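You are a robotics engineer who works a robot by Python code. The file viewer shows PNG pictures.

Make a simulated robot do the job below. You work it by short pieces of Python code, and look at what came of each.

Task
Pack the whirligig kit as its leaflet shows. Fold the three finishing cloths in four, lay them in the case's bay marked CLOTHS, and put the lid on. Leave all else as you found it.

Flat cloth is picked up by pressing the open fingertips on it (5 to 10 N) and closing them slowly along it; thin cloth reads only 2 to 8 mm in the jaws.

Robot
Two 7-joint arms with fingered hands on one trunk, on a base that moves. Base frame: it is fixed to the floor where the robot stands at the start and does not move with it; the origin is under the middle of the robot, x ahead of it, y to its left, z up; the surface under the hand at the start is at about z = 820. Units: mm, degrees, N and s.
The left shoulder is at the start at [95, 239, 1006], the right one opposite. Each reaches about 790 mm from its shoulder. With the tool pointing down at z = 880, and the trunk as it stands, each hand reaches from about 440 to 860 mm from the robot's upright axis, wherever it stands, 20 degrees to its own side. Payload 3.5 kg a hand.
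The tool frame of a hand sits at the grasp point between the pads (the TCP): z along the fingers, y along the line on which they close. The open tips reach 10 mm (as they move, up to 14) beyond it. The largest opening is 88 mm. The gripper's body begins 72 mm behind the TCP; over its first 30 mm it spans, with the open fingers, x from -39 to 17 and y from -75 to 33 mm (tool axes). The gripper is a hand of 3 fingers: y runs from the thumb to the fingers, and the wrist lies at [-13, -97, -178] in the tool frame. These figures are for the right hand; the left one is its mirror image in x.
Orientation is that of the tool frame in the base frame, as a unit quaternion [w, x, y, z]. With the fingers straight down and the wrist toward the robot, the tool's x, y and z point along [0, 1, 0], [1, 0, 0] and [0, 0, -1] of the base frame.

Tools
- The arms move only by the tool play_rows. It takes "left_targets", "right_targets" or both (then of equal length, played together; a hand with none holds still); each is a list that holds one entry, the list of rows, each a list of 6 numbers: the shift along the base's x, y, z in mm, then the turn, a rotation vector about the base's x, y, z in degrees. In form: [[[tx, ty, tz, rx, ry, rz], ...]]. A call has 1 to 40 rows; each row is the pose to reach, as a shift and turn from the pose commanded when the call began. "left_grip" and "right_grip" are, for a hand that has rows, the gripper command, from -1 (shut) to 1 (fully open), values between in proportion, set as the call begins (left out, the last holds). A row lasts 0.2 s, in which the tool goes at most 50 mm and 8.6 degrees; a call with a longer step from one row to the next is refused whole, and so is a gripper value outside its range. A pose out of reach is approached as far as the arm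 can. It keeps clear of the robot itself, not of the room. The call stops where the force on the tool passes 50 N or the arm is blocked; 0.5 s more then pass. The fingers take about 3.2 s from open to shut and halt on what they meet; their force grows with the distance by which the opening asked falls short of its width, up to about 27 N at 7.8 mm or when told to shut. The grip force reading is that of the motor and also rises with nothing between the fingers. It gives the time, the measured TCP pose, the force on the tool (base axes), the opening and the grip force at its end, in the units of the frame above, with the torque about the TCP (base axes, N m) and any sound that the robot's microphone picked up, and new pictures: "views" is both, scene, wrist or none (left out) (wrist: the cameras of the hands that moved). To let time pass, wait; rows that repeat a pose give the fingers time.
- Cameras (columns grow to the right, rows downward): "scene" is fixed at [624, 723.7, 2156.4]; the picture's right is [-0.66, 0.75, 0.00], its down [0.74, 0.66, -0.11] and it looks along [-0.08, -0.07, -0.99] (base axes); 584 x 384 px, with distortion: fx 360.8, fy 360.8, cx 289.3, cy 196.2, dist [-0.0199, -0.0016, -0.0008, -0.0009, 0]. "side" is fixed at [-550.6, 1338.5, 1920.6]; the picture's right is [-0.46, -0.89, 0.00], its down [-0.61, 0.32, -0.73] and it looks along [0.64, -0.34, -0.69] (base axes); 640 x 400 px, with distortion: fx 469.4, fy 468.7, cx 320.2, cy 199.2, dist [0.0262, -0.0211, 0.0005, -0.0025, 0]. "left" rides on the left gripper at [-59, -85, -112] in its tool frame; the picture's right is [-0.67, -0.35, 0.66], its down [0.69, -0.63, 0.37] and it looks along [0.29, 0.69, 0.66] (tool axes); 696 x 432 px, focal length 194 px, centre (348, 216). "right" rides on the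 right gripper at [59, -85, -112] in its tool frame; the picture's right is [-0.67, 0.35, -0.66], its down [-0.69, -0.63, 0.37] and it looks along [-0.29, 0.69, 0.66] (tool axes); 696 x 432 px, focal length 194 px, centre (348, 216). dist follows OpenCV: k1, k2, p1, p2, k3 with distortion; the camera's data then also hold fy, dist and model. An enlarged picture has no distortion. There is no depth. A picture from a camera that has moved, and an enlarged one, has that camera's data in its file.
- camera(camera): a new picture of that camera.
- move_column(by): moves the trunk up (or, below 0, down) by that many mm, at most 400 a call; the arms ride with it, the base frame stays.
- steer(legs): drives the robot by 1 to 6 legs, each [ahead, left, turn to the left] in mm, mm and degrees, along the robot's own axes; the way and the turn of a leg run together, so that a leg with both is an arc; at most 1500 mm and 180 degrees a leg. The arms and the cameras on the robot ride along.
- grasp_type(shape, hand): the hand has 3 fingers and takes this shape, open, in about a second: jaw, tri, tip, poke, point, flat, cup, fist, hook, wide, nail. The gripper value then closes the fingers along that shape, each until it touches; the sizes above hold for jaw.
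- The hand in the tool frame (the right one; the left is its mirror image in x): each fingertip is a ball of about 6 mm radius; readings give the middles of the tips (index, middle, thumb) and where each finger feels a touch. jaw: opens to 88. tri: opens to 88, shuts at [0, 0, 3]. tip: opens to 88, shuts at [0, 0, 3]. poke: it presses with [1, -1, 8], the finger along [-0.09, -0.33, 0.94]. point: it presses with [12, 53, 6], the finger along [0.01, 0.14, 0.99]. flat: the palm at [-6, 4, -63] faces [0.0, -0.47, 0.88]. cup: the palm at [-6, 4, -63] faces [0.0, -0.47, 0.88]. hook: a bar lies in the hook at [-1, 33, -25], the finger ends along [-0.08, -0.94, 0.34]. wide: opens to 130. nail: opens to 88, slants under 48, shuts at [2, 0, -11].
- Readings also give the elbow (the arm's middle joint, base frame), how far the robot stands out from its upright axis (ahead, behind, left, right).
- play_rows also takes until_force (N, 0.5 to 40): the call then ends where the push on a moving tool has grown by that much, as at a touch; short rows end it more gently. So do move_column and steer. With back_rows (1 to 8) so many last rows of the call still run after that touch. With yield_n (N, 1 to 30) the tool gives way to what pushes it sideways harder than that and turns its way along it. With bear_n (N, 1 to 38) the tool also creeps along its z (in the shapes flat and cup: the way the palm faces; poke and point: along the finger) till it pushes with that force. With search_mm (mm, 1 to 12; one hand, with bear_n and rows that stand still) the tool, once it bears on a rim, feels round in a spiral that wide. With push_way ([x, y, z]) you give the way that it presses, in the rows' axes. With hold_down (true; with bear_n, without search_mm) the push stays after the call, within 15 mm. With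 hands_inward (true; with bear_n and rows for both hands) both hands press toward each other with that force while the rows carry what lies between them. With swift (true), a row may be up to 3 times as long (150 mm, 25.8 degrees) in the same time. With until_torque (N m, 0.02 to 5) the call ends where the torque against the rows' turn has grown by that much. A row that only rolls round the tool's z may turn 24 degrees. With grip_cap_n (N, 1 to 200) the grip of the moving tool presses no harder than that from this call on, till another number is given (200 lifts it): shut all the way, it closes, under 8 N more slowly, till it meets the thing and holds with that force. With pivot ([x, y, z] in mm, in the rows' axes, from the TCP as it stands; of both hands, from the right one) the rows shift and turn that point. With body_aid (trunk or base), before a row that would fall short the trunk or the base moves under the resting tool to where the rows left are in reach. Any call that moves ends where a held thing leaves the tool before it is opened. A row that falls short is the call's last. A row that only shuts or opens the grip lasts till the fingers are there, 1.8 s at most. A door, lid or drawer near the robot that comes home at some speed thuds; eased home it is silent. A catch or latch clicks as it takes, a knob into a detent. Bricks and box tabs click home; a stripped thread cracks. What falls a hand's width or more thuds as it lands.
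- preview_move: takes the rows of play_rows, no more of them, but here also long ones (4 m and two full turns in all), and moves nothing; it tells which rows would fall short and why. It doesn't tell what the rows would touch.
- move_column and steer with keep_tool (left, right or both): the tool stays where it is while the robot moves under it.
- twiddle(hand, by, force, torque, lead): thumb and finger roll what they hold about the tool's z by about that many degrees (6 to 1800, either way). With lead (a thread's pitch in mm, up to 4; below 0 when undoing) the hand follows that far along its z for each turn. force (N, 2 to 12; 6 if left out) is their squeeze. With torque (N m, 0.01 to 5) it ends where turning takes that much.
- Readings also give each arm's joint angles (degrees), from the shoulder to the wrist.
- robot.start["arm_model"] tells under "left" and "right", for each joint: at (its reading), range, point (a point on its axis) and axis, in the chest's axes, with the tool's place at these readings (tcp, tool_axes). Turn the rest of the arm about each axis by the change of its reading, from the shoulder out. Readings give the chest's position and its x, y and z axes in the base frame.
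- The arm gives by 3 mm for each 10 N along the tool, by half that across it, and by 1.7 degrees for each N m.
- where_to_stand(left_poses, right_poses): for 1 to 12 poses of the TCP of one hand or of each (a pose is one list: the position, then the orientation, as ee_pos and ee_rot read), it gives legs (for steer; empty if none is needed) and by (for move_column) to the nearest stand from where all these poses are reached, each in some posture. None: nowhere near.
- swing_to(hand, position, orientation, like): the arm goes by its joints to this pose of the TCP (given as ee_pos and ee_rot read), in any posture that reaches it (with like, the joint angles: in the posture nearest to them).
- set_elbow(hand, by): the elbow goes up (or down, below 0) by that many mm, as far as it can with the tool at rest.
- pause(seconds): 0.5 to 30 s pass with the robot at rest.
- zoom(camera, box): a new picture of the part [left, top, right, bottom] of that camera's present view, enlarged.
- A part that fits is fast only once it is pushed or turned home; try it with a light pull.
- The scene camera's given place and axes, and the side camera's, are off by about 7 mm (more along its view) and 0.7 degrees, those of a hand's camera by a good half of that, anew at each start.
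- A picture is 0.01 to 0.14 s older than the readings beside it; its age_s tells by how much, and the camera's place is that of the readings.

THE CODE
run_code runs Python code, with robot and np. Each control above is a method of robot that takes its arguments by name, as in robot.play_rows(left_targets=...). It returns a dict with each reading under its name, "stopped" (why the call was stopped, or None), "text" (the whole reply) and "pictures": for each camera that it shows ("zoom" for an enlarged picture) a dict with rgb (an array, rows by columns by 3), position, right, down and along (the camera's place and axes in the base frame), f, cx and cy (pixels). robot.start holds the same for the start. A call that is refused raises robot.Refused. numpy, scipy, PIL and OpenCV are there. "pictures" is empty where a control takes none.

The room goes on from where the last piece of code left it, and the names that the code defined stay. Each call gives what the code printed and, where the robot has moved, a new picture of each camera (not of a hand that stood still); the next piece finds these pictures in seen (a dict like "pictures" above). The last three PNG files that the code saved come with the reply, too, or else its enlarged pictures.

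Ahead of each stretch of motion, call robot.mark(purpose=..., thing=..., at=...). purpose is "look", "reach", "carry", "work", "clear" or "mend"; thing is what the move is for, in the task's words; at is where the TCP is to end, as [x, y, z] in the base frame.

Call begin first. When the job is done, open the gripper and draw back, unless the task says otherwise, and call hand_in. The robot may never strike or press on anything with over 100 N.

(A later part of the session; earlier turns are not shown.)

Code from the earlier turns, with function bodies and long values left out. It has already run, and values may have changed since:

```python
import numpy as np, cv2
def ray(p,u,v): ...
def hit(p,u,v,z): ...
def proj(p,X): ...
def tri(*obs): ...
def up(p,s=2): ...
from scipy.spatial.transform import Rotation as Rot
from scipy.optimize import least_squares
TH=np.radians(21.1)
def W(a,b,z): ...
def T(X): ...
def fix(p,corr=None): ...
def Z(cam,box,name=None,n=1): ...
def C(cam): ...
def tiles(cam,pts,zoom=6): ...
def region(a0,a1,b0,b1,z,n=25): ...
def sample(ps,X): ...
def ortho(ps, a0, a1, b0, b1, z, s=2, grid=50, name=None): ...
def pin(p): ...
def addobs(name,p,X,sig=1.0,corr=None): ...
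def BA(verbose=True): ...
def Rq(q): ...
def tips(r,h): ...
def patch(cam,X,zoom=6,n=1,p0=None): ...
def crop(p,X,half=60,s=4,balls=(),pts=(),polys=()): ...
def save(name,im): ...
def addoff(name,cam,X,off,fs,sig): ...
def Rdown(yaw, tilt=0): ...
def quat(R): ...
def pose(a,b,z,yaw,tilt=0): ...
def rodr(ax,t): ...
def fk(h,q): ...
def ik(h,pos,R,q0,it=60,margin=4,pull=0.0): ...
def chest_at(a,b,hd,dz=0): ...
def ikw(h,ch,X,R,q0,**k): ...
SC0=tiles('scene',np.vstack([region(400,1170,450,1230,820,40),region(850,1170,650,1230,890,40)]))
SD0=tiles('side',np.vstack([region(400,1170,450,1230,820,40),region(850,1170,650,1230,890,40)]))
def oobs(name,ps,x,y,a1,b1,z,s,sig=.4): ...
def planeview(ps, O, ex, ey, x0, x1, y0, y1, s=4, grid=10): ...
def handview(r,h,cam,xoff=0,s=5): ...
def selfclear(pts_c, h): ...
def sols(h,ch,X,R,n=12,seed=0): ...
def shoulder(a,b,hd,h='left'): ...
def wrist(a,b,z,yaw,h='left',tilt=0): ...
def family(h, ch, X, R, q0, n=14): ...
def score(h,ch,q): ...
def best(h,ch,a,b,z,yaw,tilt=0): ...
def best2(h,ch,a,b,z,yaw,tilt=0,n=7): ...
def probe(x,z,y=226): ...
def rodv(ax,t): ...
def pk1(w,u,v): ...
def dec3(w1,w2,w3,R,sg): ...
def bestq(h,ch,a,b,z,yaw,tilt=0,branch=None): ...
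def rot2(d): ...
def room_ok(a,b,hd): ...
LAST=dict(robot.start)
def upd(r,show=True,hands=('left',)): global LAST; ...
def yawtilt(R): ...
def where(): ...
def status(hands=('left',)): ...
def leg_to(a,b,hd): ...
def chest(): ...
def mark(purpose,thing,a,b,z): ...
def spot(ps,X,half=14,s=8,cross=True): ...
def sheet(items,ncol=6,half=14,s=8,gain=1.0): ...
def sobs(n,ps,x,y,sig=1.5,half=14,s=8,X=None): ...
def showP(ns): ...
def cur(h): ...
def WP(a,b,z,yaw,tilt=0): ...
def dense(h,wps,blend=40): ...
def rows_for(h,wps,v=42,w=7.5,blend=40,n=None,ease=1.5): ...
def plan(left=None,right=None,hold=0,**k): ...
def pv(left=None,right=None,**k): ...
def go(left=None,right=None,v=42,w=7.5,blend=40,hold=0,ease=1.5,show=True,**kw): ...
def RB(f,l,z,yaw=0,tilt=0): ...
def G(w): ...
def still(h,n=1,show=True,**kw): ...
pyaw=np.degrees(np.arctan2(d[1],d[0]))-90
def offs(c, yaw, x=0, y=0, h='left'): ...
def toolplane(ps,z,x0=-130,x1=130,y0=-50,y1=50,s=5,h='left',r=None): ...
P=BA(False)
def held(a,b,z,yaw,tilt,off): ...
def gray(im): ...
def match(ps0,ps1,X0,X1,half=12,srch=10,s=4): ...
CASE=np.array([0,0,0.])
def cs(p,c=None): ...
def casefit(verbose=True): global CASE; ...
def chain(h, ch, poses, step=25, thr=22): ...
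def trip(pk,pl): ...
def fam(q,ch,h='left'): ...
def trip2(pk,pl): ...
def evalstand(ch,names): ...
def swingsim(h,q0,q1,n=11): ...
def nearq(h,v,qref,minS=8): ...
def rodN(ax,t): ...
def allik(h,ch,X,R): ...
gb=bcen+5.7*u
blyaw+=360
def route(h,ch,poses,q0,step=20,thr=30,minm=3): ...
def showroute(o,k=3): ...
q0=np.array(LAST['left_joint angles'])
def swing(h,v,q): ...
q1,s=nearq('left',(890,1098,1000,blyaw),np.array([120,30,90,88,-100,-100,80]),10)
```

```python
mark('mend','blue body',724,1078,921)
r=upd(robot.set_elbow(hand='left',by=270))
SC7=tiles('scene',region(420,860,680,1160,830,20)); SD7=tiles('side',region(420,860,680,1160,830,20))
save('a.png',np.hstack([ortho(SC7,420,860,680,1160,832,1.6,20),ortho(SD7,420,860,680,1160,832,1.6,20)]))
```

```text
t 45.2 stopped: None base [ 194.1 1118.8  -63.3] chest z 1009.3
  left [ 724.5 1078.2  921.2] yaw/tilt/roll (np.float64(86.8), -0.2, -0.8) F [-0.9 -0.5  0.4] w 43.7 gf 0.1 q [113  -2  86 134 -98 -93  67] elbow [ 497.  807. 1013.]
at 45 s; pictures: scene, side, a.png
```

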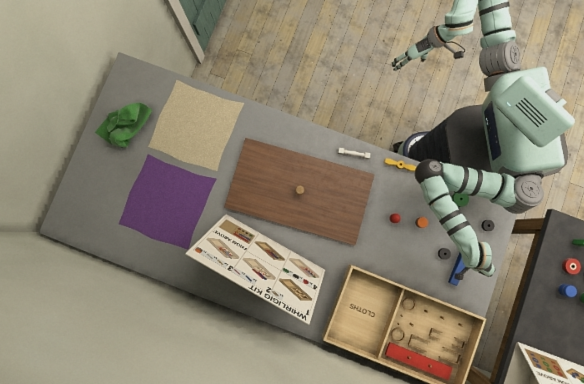

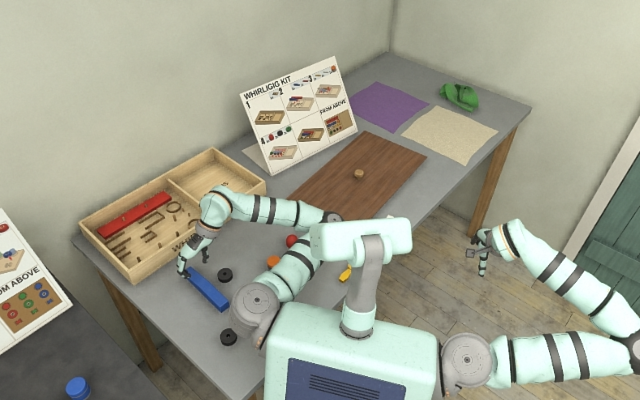

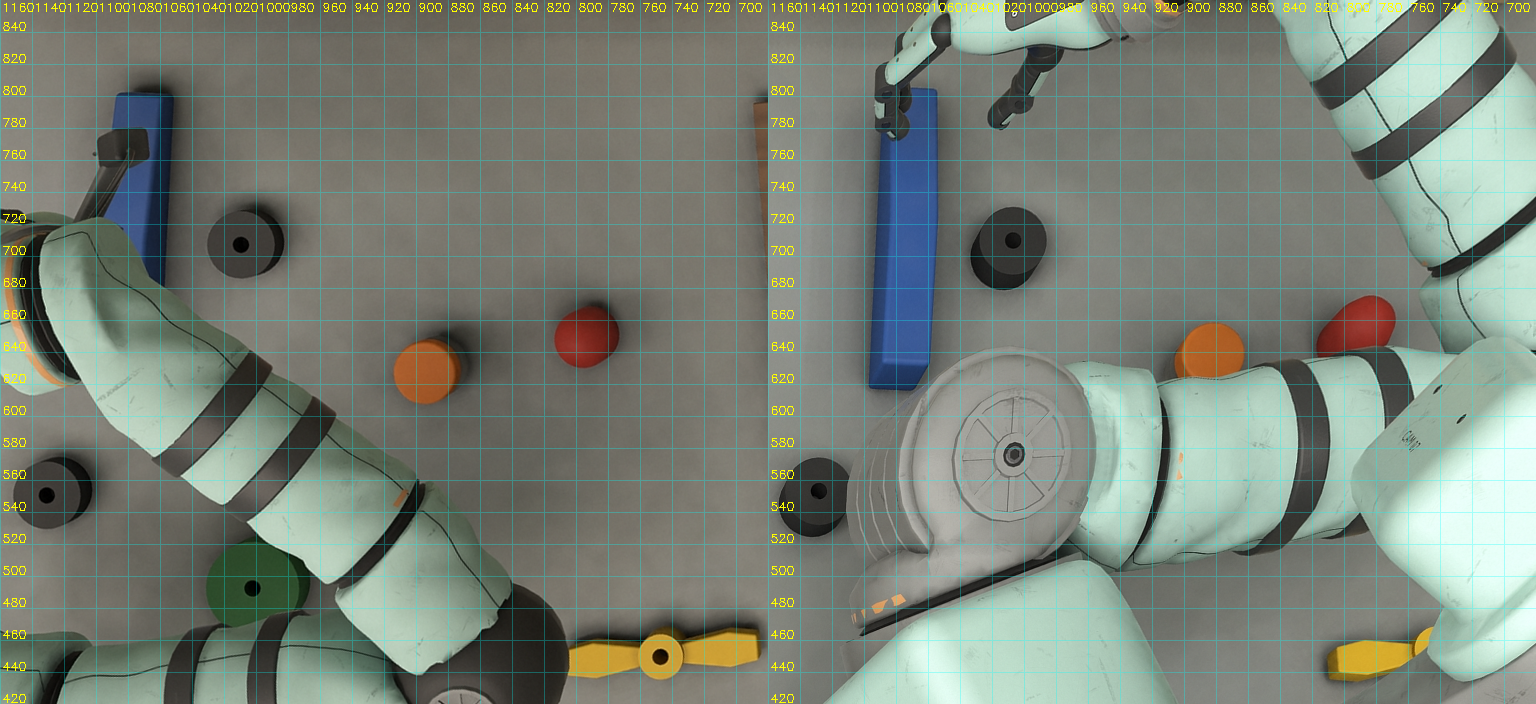

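```python
Q,S,E=allik('left',chest(),W(gb[0],gb[1],843),Rdown(blyaw))
for q_,s_,e_ in list(zip(Q,S,E))[::2]:
    if q_[5]<0 and s_>-10 and q_[0]>60 and q_[1]<60: print('  ',q_.round(),round(s_),T(e_).round())
mark('reach','blue body',gb[0],gb[1],843)
r=go(left=[WP(gb[0]+3,gb[1]+1,890,blyaw)],v=20,ease=1)
```

```text
[107. -10.  98. 138. -88. -88.  71.] 11 [465. 807. 968.]
   [  97.  -10.   89.  138.  -79. -100.   72.] 11 [473. 818. 922.]
   [  87.   -9.   79.  138.  -71. -113.   75.] -3 [484. 835. 880.]
   [177.  53. 152. 136. 144. -58. 178.] -7 [ 603. 1050. 1286.]
   [172.  45. 150. 136. 151. -50. 167.] -3 [ 581. 1010. 1285.]
   [167.  37. 148. 136. 161. -43. 153.] -1 [ 559.  970. 1277.]
   [ 157.   22.  141.  137. -167.  -38.  118.] -3 [ 517.  899. 1237.]
   [ 151.   15.  137.  137. -149.  -40.  102.] 10 [ 500.  868. 1206.]
   [ 145.    9.  132.  137. -133.  -45.   89.] 13 [ 485.  843. 1170.]
   [ 138.    3.  126.  138. -120.  -53.   80.] 13 [ 473.  823. 1129.]
   [ 130.   -2.  119.  138. -109.  -62.   75.] 12 [ 466.  810. 1085.]
   [ 121.   -6.  111.  138. -100.  -72.   72.] 12 [ 462.  804. 1038.]
   [112.  -9. 102. 138. -91. -82.  71.] 11 [463. 804. 991.]
t 46.8 stopped: None base [ 194.1 1118.7  -63.3] chest z 1008.5
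  left [ 709.6 1076.3  890.3] yaw/tilt/roll (np.float64(86.8), 0.1, -0.2) F [-1.  -0.3  0.6] w 43.7 gf 0.1 q [105  -6  84 138 -90 -98  67] elbow [486. 810. 966.]
  >> [] {"left joints allow a turn about the tool's z of": [0.0, -90.0], 'stops so far': 1}
at 47 s; pictures: scene, left, side
```

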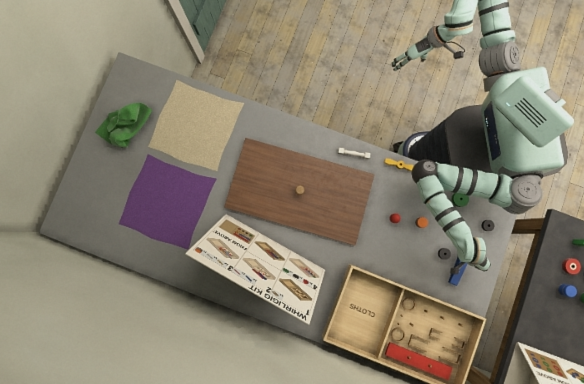

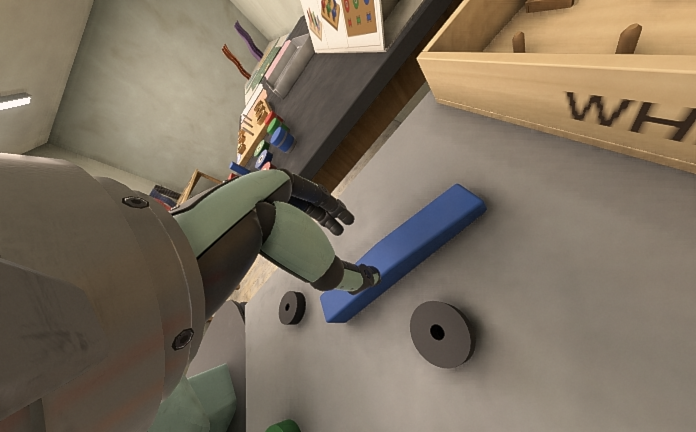

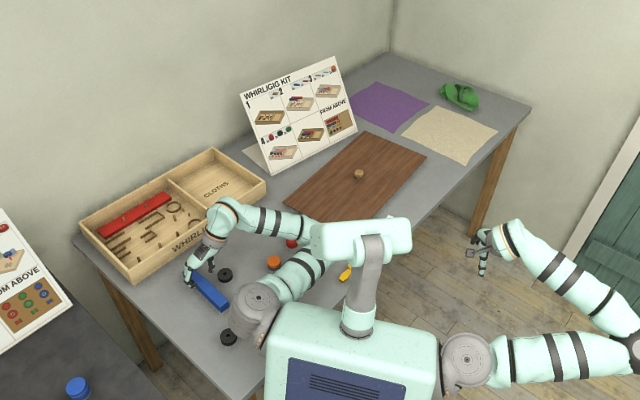

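```python
r=upd(robot.set_elbow(hand='left',by=120)); print([l for l in r['text'].split('\n') if 'elbow' in l])
L7=tiles('left',region(610,820,990,1150,840,20),3)
save('a.png',np.hstack([ortho(L7,610,820,990,1150,849,4,10),sheet([(n,L7,P[n]) for n in ['w1b','w2b','blueF1','blueF2','blueN1','blueN2']],2,half=14,s=10,gain=1.3)]))
```

```text
t 47.2 stopped: None base [ 194.1 1118.7  -63.3] chest z 1008.5
  left [ 710.1 1076.2  890.3] yaw/tilt/roll (np.float64(86.8), 0.1, -0.2) F [-1.2 -0.1  0.4] w 43.7 gf 0.1 q [105  -6  84 138 -90 -98  67] elbow [487. 810. 966.]
['left_elbow: [163.0, 931.0, 966.0]', 'right_elbow: [-438.0, 616.0, 1120.0]']
at 47 s; pictures: scene, side, a.png
```

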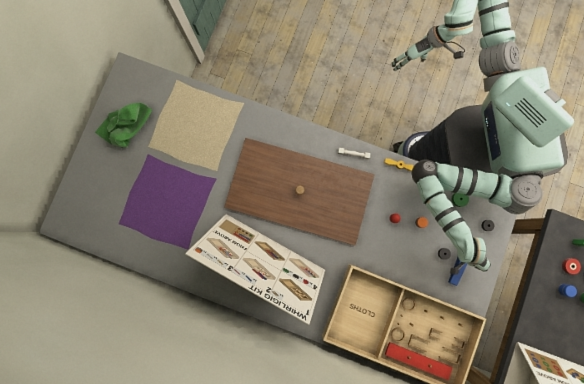

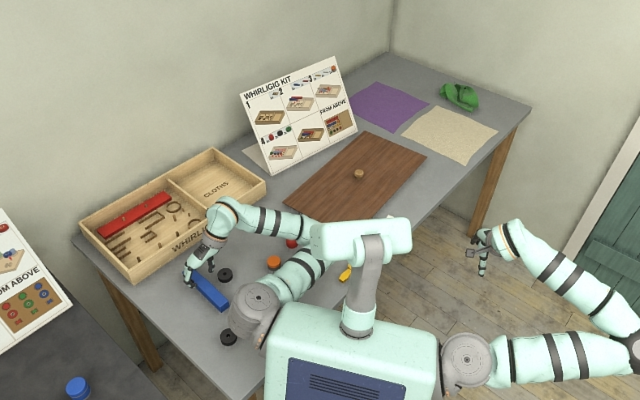

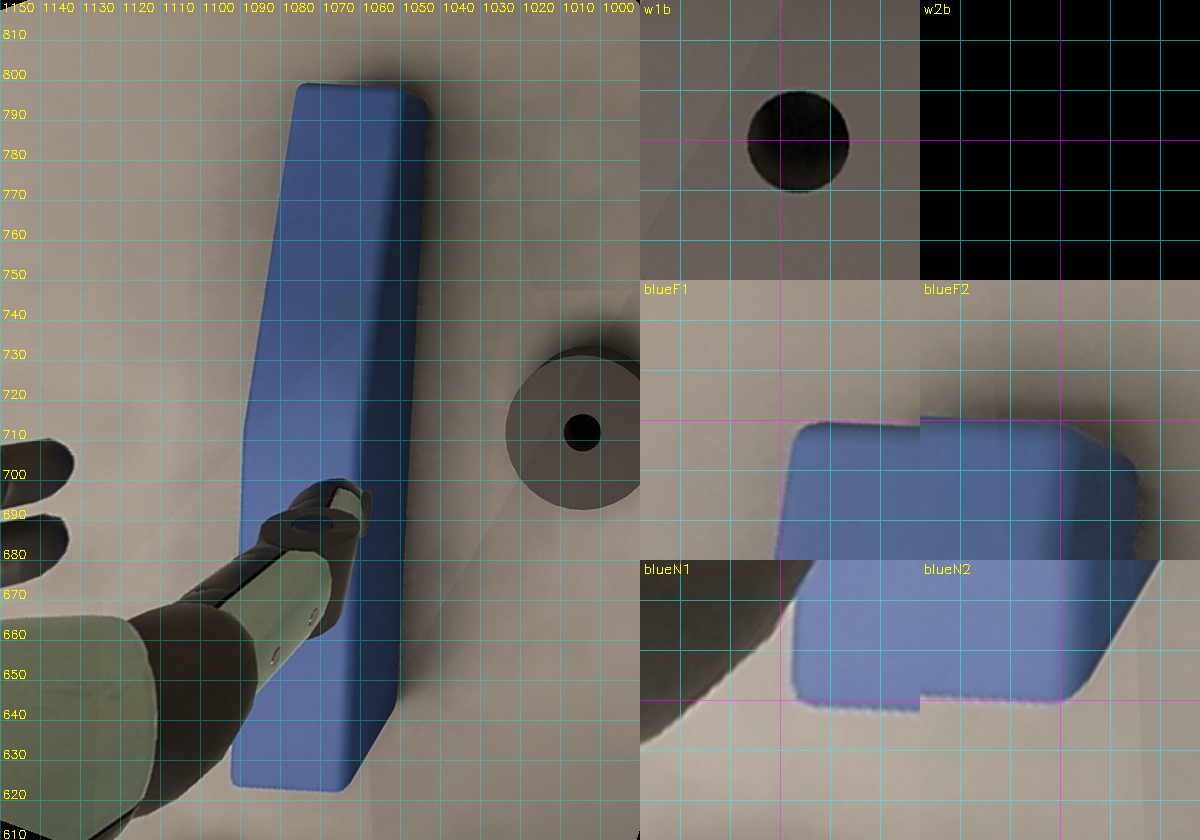

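```python
def WPR(a,b,z,yaw,tilt=0,roll=0): return (W(a,b,float(z)),Rdown(yaw,tilt)*Rot.from_euler('y',roll,degrees=True))
for ro in (15,-15): X,R=WPR(707,1075,843,blyaw,0,ro); print(ro,T(X+R.apply([13,-97,-178])))
ROLL=15
X,R=WPR(gb[0],gb[1]-1,843.5,blyaw,0,ROLL); assert T(X+R.apply([13,-97,-178]))[0]>720
r=go(left=[WPR(gb[0]+2,gb[1]-1,870,blyaw,0,ROLL)],v=20,ease=1)
if LAST['left_elbow'][2]>935:
    r=go(left=[WPR(gb[0],gb[1]-1,843.5,blyaw,0,ROLL)],v=14,ease=1)
    if not r['stopped']: r=still('left',1,left_grip=-1,grip_cap_n=22); print(r['left_fingertips'])
```

```text
15 [ 735.4  976.4 1018.3]
-15 [ 643.4  981.2 1011.6]
t 48.5 stopped: None base [ 194.1 1118.7  -63.3] chest z 1009.1
  left [ 708.9 1074.2  869.7] yaw/tilt/roll (np.float64(87.3), 0.0, 15.3) F [-1.3  1.  -0.3] w 43.7 gf 0.0 q [  99    0   87  128  -87 -111   68] elbow [522. 820. 944.]
  >> [] {"left joints allow a turn about the tool's z of": [40.0, -80.0], 'stops so far': 1}
t 49.4 stopped: None base [ 194.1 1118.7  -63.3] chest z 1009.0
  left [ 706.8 1074.   843.2] yaw/tilt/roll (np.float64(87.3), 0.0, 15.3) F [-0.6  0.6 -1.1] w 43.7 gf 0.0 q [  97   -3   90  129  -83 -110   70] elbow [513. 822. 930.]
  >> [] {"left joints allow a turn about the tool's z of": [40.0, -80.0], 'stops so far': 1}
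t 51.1 stopped: None base [ 194.1 1118.7  -63.3] chest z 1009.0
  left [ 707.1 1074.1  843.3] yaw/tilt/roll (np.float64(86.8), -0.0, 15.2) F [-1.2  0.4 -1.2] w 21.8 gf 22.3 q [  97   -3   90  130  -83 -110   70] elbow [512. 822. 929.]
  >> {'left_mean force': [-1.0, -0.01, -1.0], 'left_touch': [[-3.4, 14.3, 3.2], [10.0, 13.9, 3.0], [0.6, -15.3, 1.0]], 'right_mean force': [-0.37, 0.49, 1.09], 'stops so far': 1}
[[-4.6, 16.6, 2.8], [9.8, 17.4, 3.1], [0.5, -20.4, 1.8]]
at 51 s; pictures: scene, left, side
```

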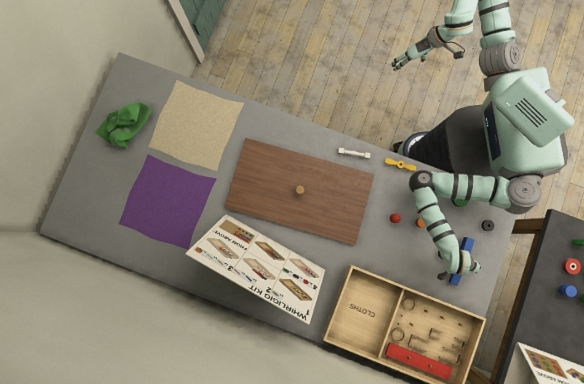

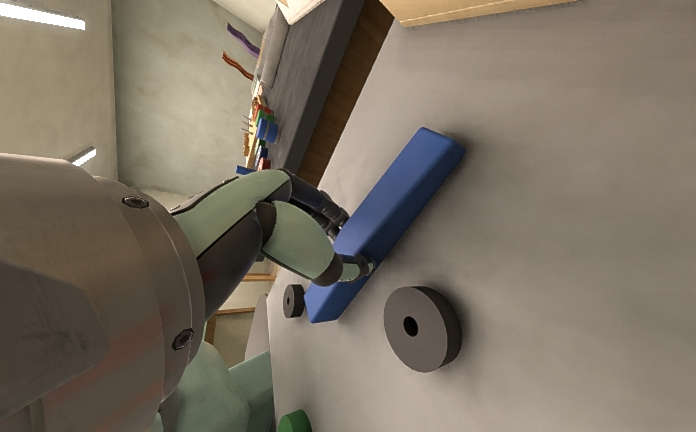

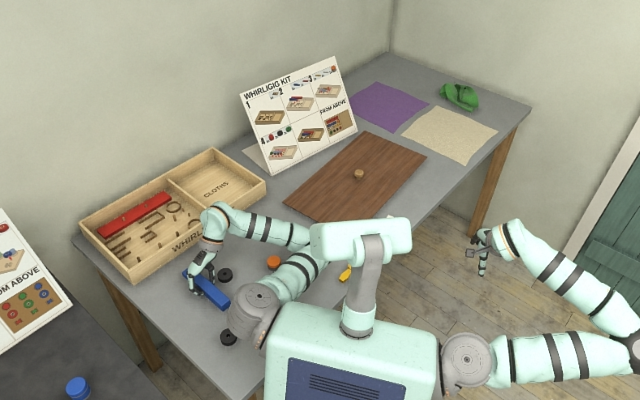

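```python
Lb=tiles('left',region(610,820,1040,1110,840,20),3); SCb=tiles('scene',region(610,820,1040,1110,840,10)); rb=dict(LAST)
save('a.png',np.hstack([ortho(Lb,610,820,1030,1120,820.5,4,10),ortho(Lb,610,820,1030,1120,850,4,10),ortho(SCb,610,820,1030,1120,820.5,4,10),ortho(SCb,610,820,1030,1120,850,4,10)]))
cr=cs([1037.6,1082.1,828.2]); cyaw=pyaw+CASE[2]; print(cr,cyaw)
mark('carry','blue body',cr[0],cr[1]+6,852)
wps=[WPR(712,1074,945,blyaw,0,ROLL),WPR(830,1078,975,58,0,ROLL),WPR(cr[0]-15,cr[1]+6,940,cyaw+3,0,ROLL),WPR(cr[0],cr[1]+5.7,900,cyaw,0,ROLL)]
pv(left=wps)
r=go(left=wps,v=34,hold=1); print(r['left_fingertips'])
```

```text
[1042.6 1081.8  828.2] -0.9148106270707935
16 rows: every row is in reach
t 55.6 stopped: None base [ 194.1 1118.7  -63.3] chest z 1009.0
  left [1042.2 1087.4  899.9] yaw/tilt/roll (np.float64(-0.6), 0.1, 14.8) F [-1.3  1.  -0.8] w 21.3 gf 22.1 q [ 97  41  91  80 -46 -83 -17] elbow [701. 926. 995.]
  >> [] {'left_touch': [[-5.4, 14.0, 2.9], [10.7, 14.7, 3.4], [-0.8, -15.8, 1.5]], "left joints allow a turn about the tool's z of": [80.0, -80.0], 'stops so far': 1}
[[-5.8, 17.4, 2.8], [9.8, 17.4, 3.1], [0.5, -20.4, 1.8]]
at 56 s; pictures: scene, left, side, a.png
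```

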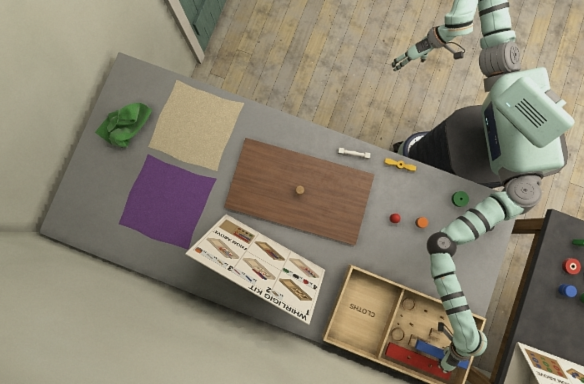

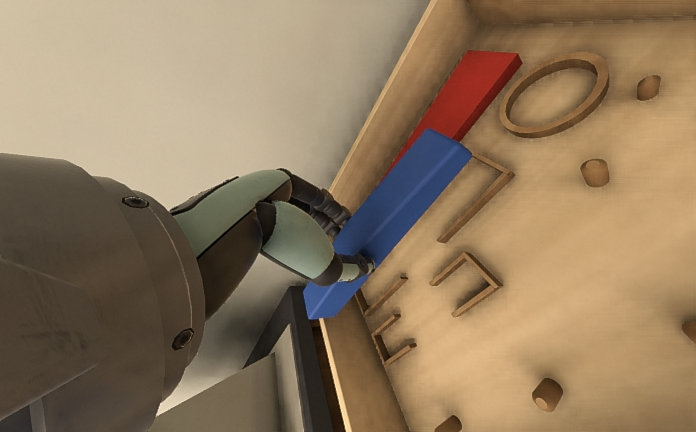

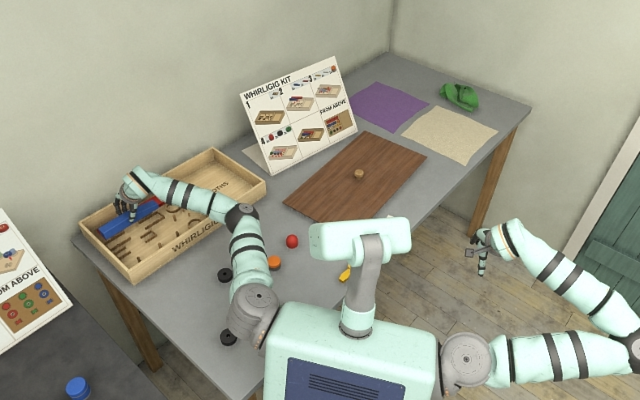

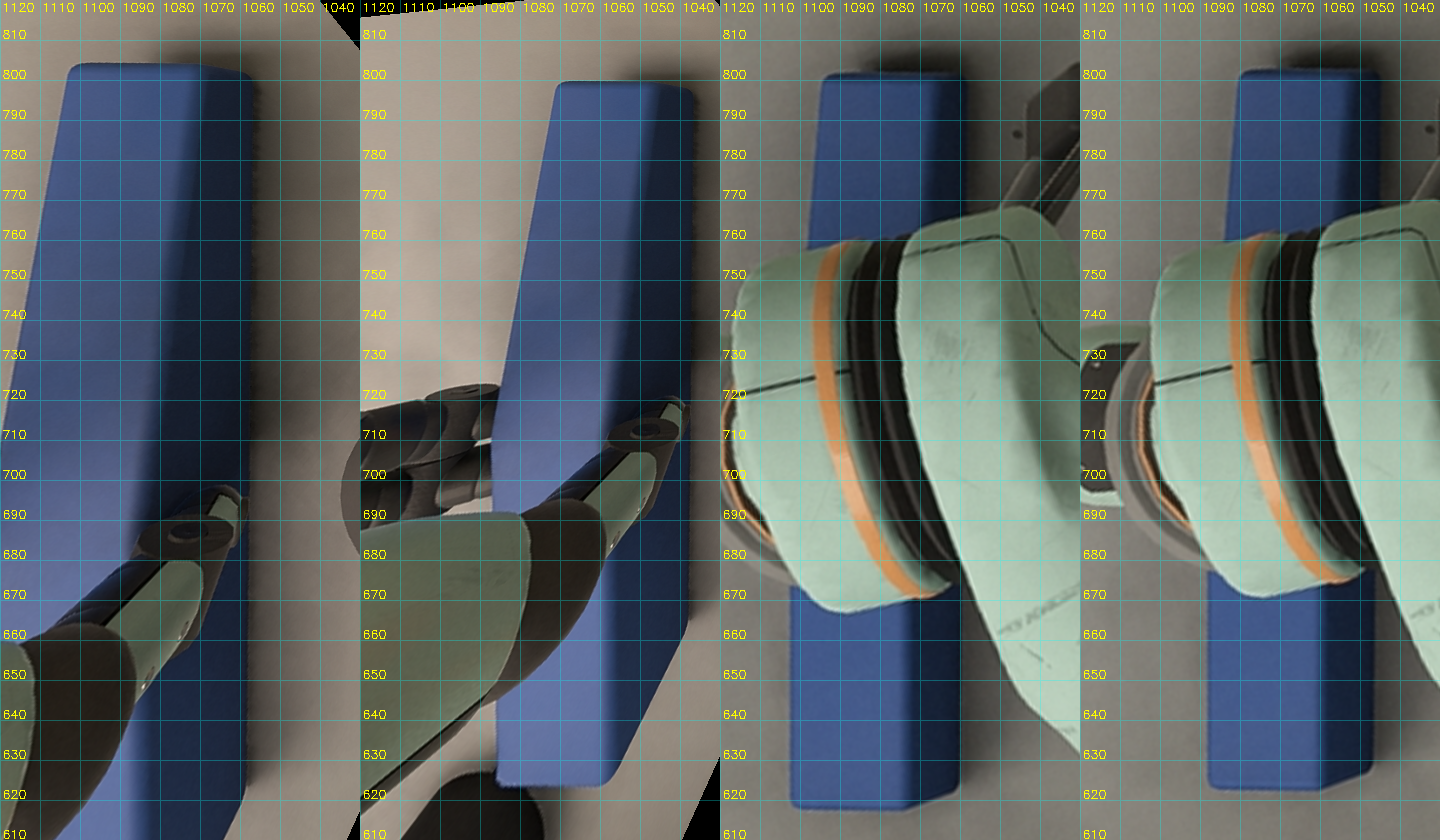

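```python
def colscore(im,kind):
    f=im.astype(np.float32)+4; R_,G_,B_=f[...,0],f[...,1],f[...,2]; S=R_+G_+B_
    if kind=='blue': return (B_-R_)/S-0.07
    if kind=='red': return (R_-G_)/S-0.24
    if kind=='green': return (G_-R_)/S-0.07
    if kind=='orange': return (R_-G_)/S-0.155
    if kind=='yellow': return (G_-B_)/S-0.2
def contour(ps,kind,X,rad):
    out=[]
    for p in ps:
        q=fix(p); m=(cv2.GaussianBlur(colscore(p['rgb'],kind),(0,0),.8)); m=cv2.resize(m,None,fx=2,fy=2,interpolation=cv2.INTER_LINEAR)>0
        cs_,_=cv2.findContours(m.astype(np.uint8),cv2.RETR_EXTERNAL,cv2.CHAIN_APPROX_NONE); H,Wd=p['rgb'].shape[:2]
        for c in cs_:
            if len(c)<60: continue
            c=c[:,0].astype(float); t=np.roll(c,-3,0)-np.roll(c,3,0); n=np.stack([-t[:,1],t[:,0]],1)/(np.linalg.norm(t,axis=1)[:,None]+1e-9)
            c=((c+.5*n)+.5)/2-.5; c=c[::4]; c=c[(c[:,0]>2)&(c[:,0]<Wd-3)&(c[:,1]>2)&(c[:,1]<H-3)]
            out.append((c-[p['cx'],p['cy']])/p['f'])
    if not out: return None
    c=np.vstack(out); q=fix(pin(ps[0])); q['f']=1.; uv=proj(q,X); d=(X-q['position'])@q['along']
    dirs=np.c_[c,np.ones(len(c))]@np.stack([q['right'],q['down'],q['along']]); dirs/=np.linalg.norm(dirs,axis=1)[:,None]
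    k=np.linalg.norm(np.cross(dirs,X-q['position']),axis=1)<rad
    return q,c[k],d
from scipy.spatial import ConvexHull
def hulld(cn,V):
    q,c,d=cn; e=ConvexHull(proj(q,V)).equations; return (c@e[:,:2].T+e[:,2]).max(1)*d
SPH=np.array([[np.cos(a)*np.cos(e),np.sin(a)*np.cos(e),np.sin(e)] for a in np.radians(np.arange(0,360,45)) for e in np.radians([-90,-45,0,45,90])])
def bluemodel(L=180,Wd=30,H=30,h2=18,r=2,x0=0):
    c=[(x,y,z) for y in(-Wd/2+r,Wd/2-r) for x,z in[(L/2-r,r),(L/2-r,H-r),(x0,H-r),(-L/2+r,h2-r),(-L/2+r,r)]]
    return (np.array(c)[:,None]+r*SPH[None]).reshape(-1,3)
def place(M,x):  # x = a,b,z, heading of the model's x in the table frame, pitch, roll
    return W(*x[:3])+Rot.from_euler('ZYX',[x[3]+np.degrees(TH),x[4],x[5]],degrees=True).apply(M)
def fitpose(cns,model,x0,free=None):
    x0=np.array(x0,float); free=list(range(len(x0))) if free is None else free; x=x0.copy()
    for fs in (2,.8,.35):
        def f(y):
            z=x.copy(); z[free]=y; V=place(model(*z[6:]),z); return np.concatenate([hulld(c,V) for c in cns])
        o=least_squares(f,x[free],loss='cauchy',f_scale=fs,diff_step=None); x[free]=o.x
    V=place(model(*x[6:]),x); print('fit',np.round(x,2).tolist(),'inliers',[(round(float((np.abs(hulld(c,V))<.6).mean()),2),len(c[1])) for c in cns]); return x
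X=W(712,1075,835.)
xb=fitpose([contour(ps,'blue',X,110) for ps in (SC0,SD0)],bluemodel,[712.4,1075,820.5,177,0,0,180,30,30,18,2,0],[0,1,2,3,6,7,8,9,10,11])
BSH=list(xb[6:]); X=W(1042,1082,892.)
SC8=tiles('scene',region(1010,1075,980,1185,890,10)); SD8=tiles('side',region(1010,1075,980,1185,890,10)); L8=tiles('left',np.vstack([region(1010,1075,980,1185,890,20),region(950,1075,930,1185,835,20)]),3)
cns=[contour(ps,'blue',X,110) for ps in (SC8,SD8,L8)]
for sel in ([0,1],[2],[0,1,2]): xh=fitpose([cns[i] for i in sel],bluemodel,[1042,1082,877,90,0,0]+BSH,[0,1,2,3,4,5])
def CS(n): return W(*cs(T(P[n])))
save('a.png',sheet([(n,L8,CS(n)) for n in ['crB1','crB2','crS1','crS2','pegP','peg1','peg2','pinA']],4,gain=1.3))
save('b.png',ortho(SC0,1005,1070,975,1190,838.6,7,5))
```

```text
fit [711.96, 1075.21, 820.16, 177.14, 0.0, 0.0, 180.19, 30.82, 31.62, 18.86, 3.24, -5.74] inliers [(1.0, 418), (1.0, 393)]
fit [1042.84, 1081.83, 876.59, 88.98, 0.54, -4.36, 180.19, 30.82, 31.62, 18.86, 3.24, -5.74] inliers [(0.74, 301), (0.54, 452)]
fit [1042.76, 1081.52, 874.61, 90.37, -1.59, -2.26, 180.19, 30.82, 31.62, 18.86, 3.24, -5.74] inliers [(0.71, 1044)]
fit [1042.24, 1081.7, 875.21, 89.85, -0.94, -1.47, 180.19, 30.82, 31.62, 18.86, 3.24, -5.74] inliers [(0.48, 301), (0.4, 452), (0.72, 1044)]
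at 56 s; pictures: a.png, b.png
```

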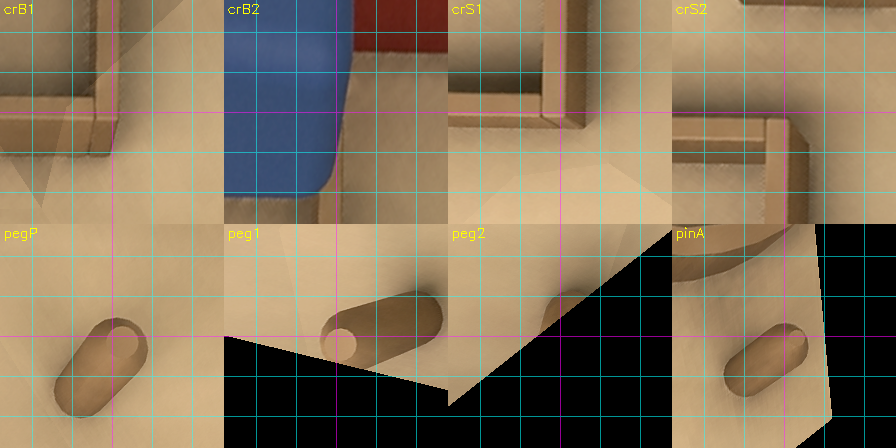

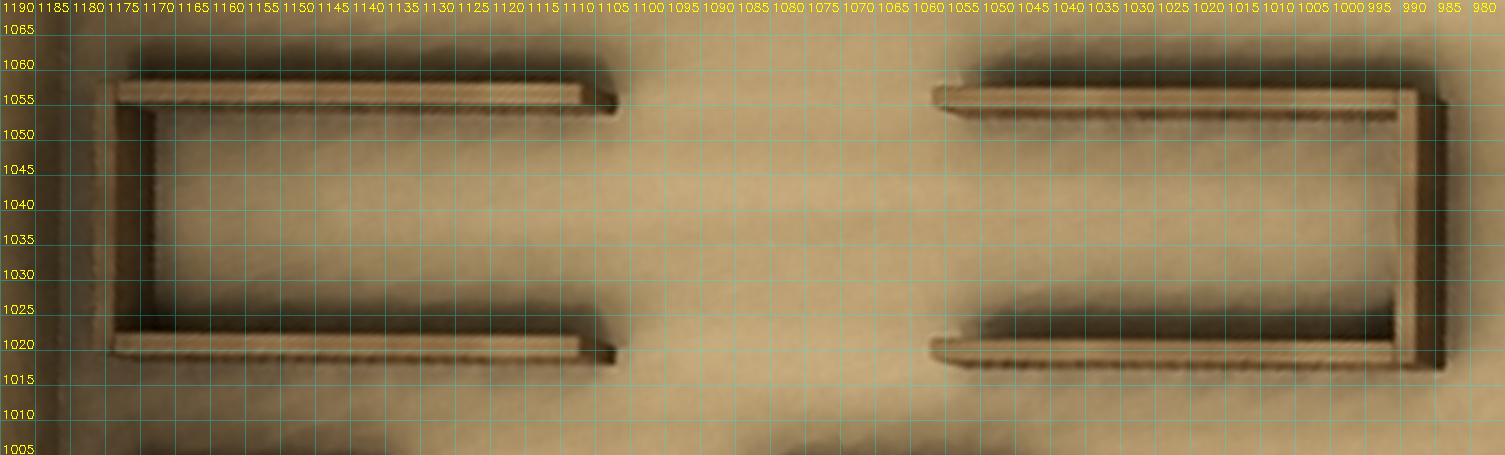

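```python
def overlay(ps,V,X,w=130,h=45,s=5.5,cn=None,cols=((0,255,0),(255,0,255))):
    q=fix(ps[0]); a,b,z=T(X); im=ortho(ps,a-h,a+h,b-w,b+w,z,s,0); im=np.clip(255*(im/255.)**.75,0,255).astype(np.uint8)
    for Vi,col in zip(V,cols):
        o=q['position']; Hh=T(o+(Vi-o)*((z-o[2])/(Vi[:,2]-o[2]))[:,None]); pts=np.stack([(b+w-Hh[:,1])*s,(a+h-Hh[:,0])*s],1)
        cv2.polylines(im,[(pts[ConvexHull(pts).vertices]*16).astype(np.int32)],True,col,1,cv2.LINE_AA,4)
    return im
xa=fitpose(cns[:2],bluemodel,[1042.8,1081.8,876.5,89,0,0]+BSH,[0,1,2,3,4])
xl=fitpose(cns[2:],bluemodel,[1042.8,1081.8,876.5,89,0,0]+BSH,[0,1,2,3,4])
Vs=[place(bluemodel(*BSH),x) for x in (xa,xl)]
save('a.png',np.vstack([overlay(ps,Vs,W(1042,1082,892.),h=38) for ps in (SC8,SD8,L8)]))
```

```text
fit [1041.51, 1082.28, 876.73, 89.68, -0.17, 0.0, 180.19, 30.82, 31.62, 18.86, 3.24, -5.74] inliers [(0.33, 301), (0.56, 452)]
fit [1042.3, 1081.53, 874.64, 90.31, -1.44, 0.0, 180.19, 30.82, 31.62, 18.86, 3.24, -5.74] inliers [(0.71, 1044)]
at 56 s; pictures: a.png
```

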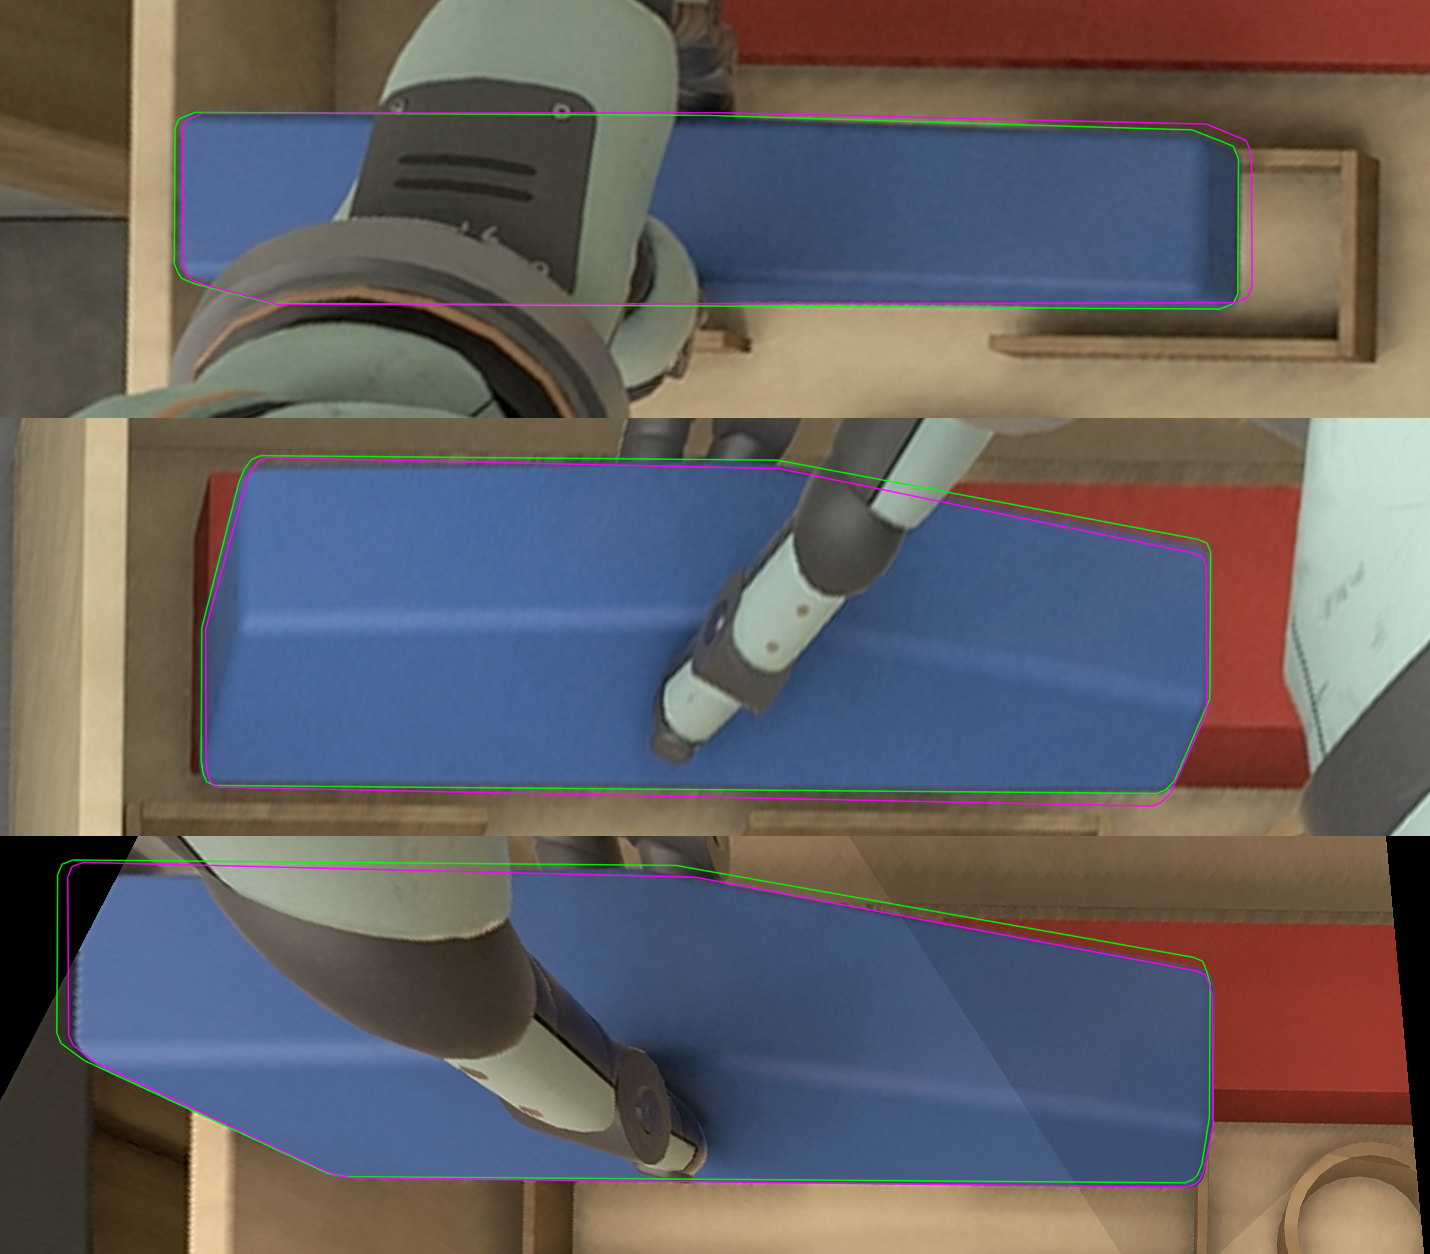

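```python
x0=[1042.5,1081.8,876.5,89.3,0,0,179,29.5,30.3,17.8,2.8,-5.7]
xa=fitpose(cns[:2],bluemodel,x0,[0,1,2,3,4,5,6,7,8,9])
xl=fitpose(cns[2:],bluemodel,xa,[0,1,2,3,4,5])
xc=fitpose(cns,bluemodel,xa,[0,1,2,3,4,5,6,7,8,9])
cr=cs([1038.5,1082.0,828.2]); print(cr,89.7+CASE[2])
```

```text
fit [1041.93, 1082.12, 876.41, 89.29, 0.23, -0.66, 179.49, 29.81, 30.92, 17.28, 2.8, -5.7] inliers [(0.77, 301), (0.74, 452)]
fit [1040.42, 1081.3, 877.44, 89.21, 0.21, -1.1, 179.49, 29.81, 30.92, 17.28, 2.8, -5.7] inliers [(0.74, 1044)]
fit [1040.67, 1081.78, 877.44, 89.32, 0.0, 1.21, 180.42, 30.93, 29.71, 16.7, 2.8, -5.7] inliers [(0.46, 301), (0.66, 452), (0.73, 1044)]
[1043.5 1081.7  828.2] 89.15119888977061
at 56 s; pictures: none, as the robot has not moved
```

```python
def rel(h,da=0,db=0,dz=0,dyaw=0):
    X,R=cur(h); return (X+W(da,db,float(dz)),Rot.from_euler('z',dyaw,degrees=True)*R)
mark('carry','blue body',1044,1087,851)
r=go(left=[rel('left',1.9,-.3,-30,-.1)],v=14,ease=1,show=False)
r=go(left=[(W(1044.1,1087.1,850.3),cur('left')[1])],v=4.5,ease=1,until_force=6,hold=1)
SD9=tiles('side',region(1010,1075,980,1185,840,10)); SC9=tiles('scene',region(1010,1075,980,1185,840,10))
save('a.png',np.vstack([ortho(ps,1005,1085,975,1195,838.6,6,0) for ps in (SC9,SD9)]))
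xa=fitpose([contour(ps,'blue',W(1043,1082,843.),110) for ps in (SC9,SD9)],bluemodel,[1043.5,1081.7,828.5,89.2,0,0]+list(xa[6:]),[0,1,2,3,4,5])
```

```text
>> [] {'left_touch': [[-5.2, 13.8, 3.5], [10.4, 14.2, 2.8], [0.4, -15.5, 2.6]], "left joints allow a turn about the tool's z of": [80.0, -80.0], 'stops so far': 1}
t 58.3 stopped: None base [ 194.1 1118.7  -63.3] chest z 1009.1
  left [1043.9 1087.4  851.2] yaw/tilt/roll (np.float64(-0.6), 0.1, 14.8) F [-0.5  0.5 -0.4] w 21.6 gf 21.9 q [ 91  38  95  80 -43 -79 -18] elbow [698. 926. 964.]
  >> [] {'left_touch': [[-5.8, 14.1, 2.7], [10.3, 14.5, 3.1], [-1.0, -15.5, 1.7]], "left joints allow a turn about the tool's z of": [80.0, -80.0], 'stops so far': 1}
fit [1042.85, 1081.65, 828.62, 89.97, 0.5, 0.79, 179.49, 29.81, 30.92, 17.28, 2.8, -5.7] inliers [(0.65, 288), (0.44, 433)]
at 58 s; pictures: scene, left, side, a.png
```

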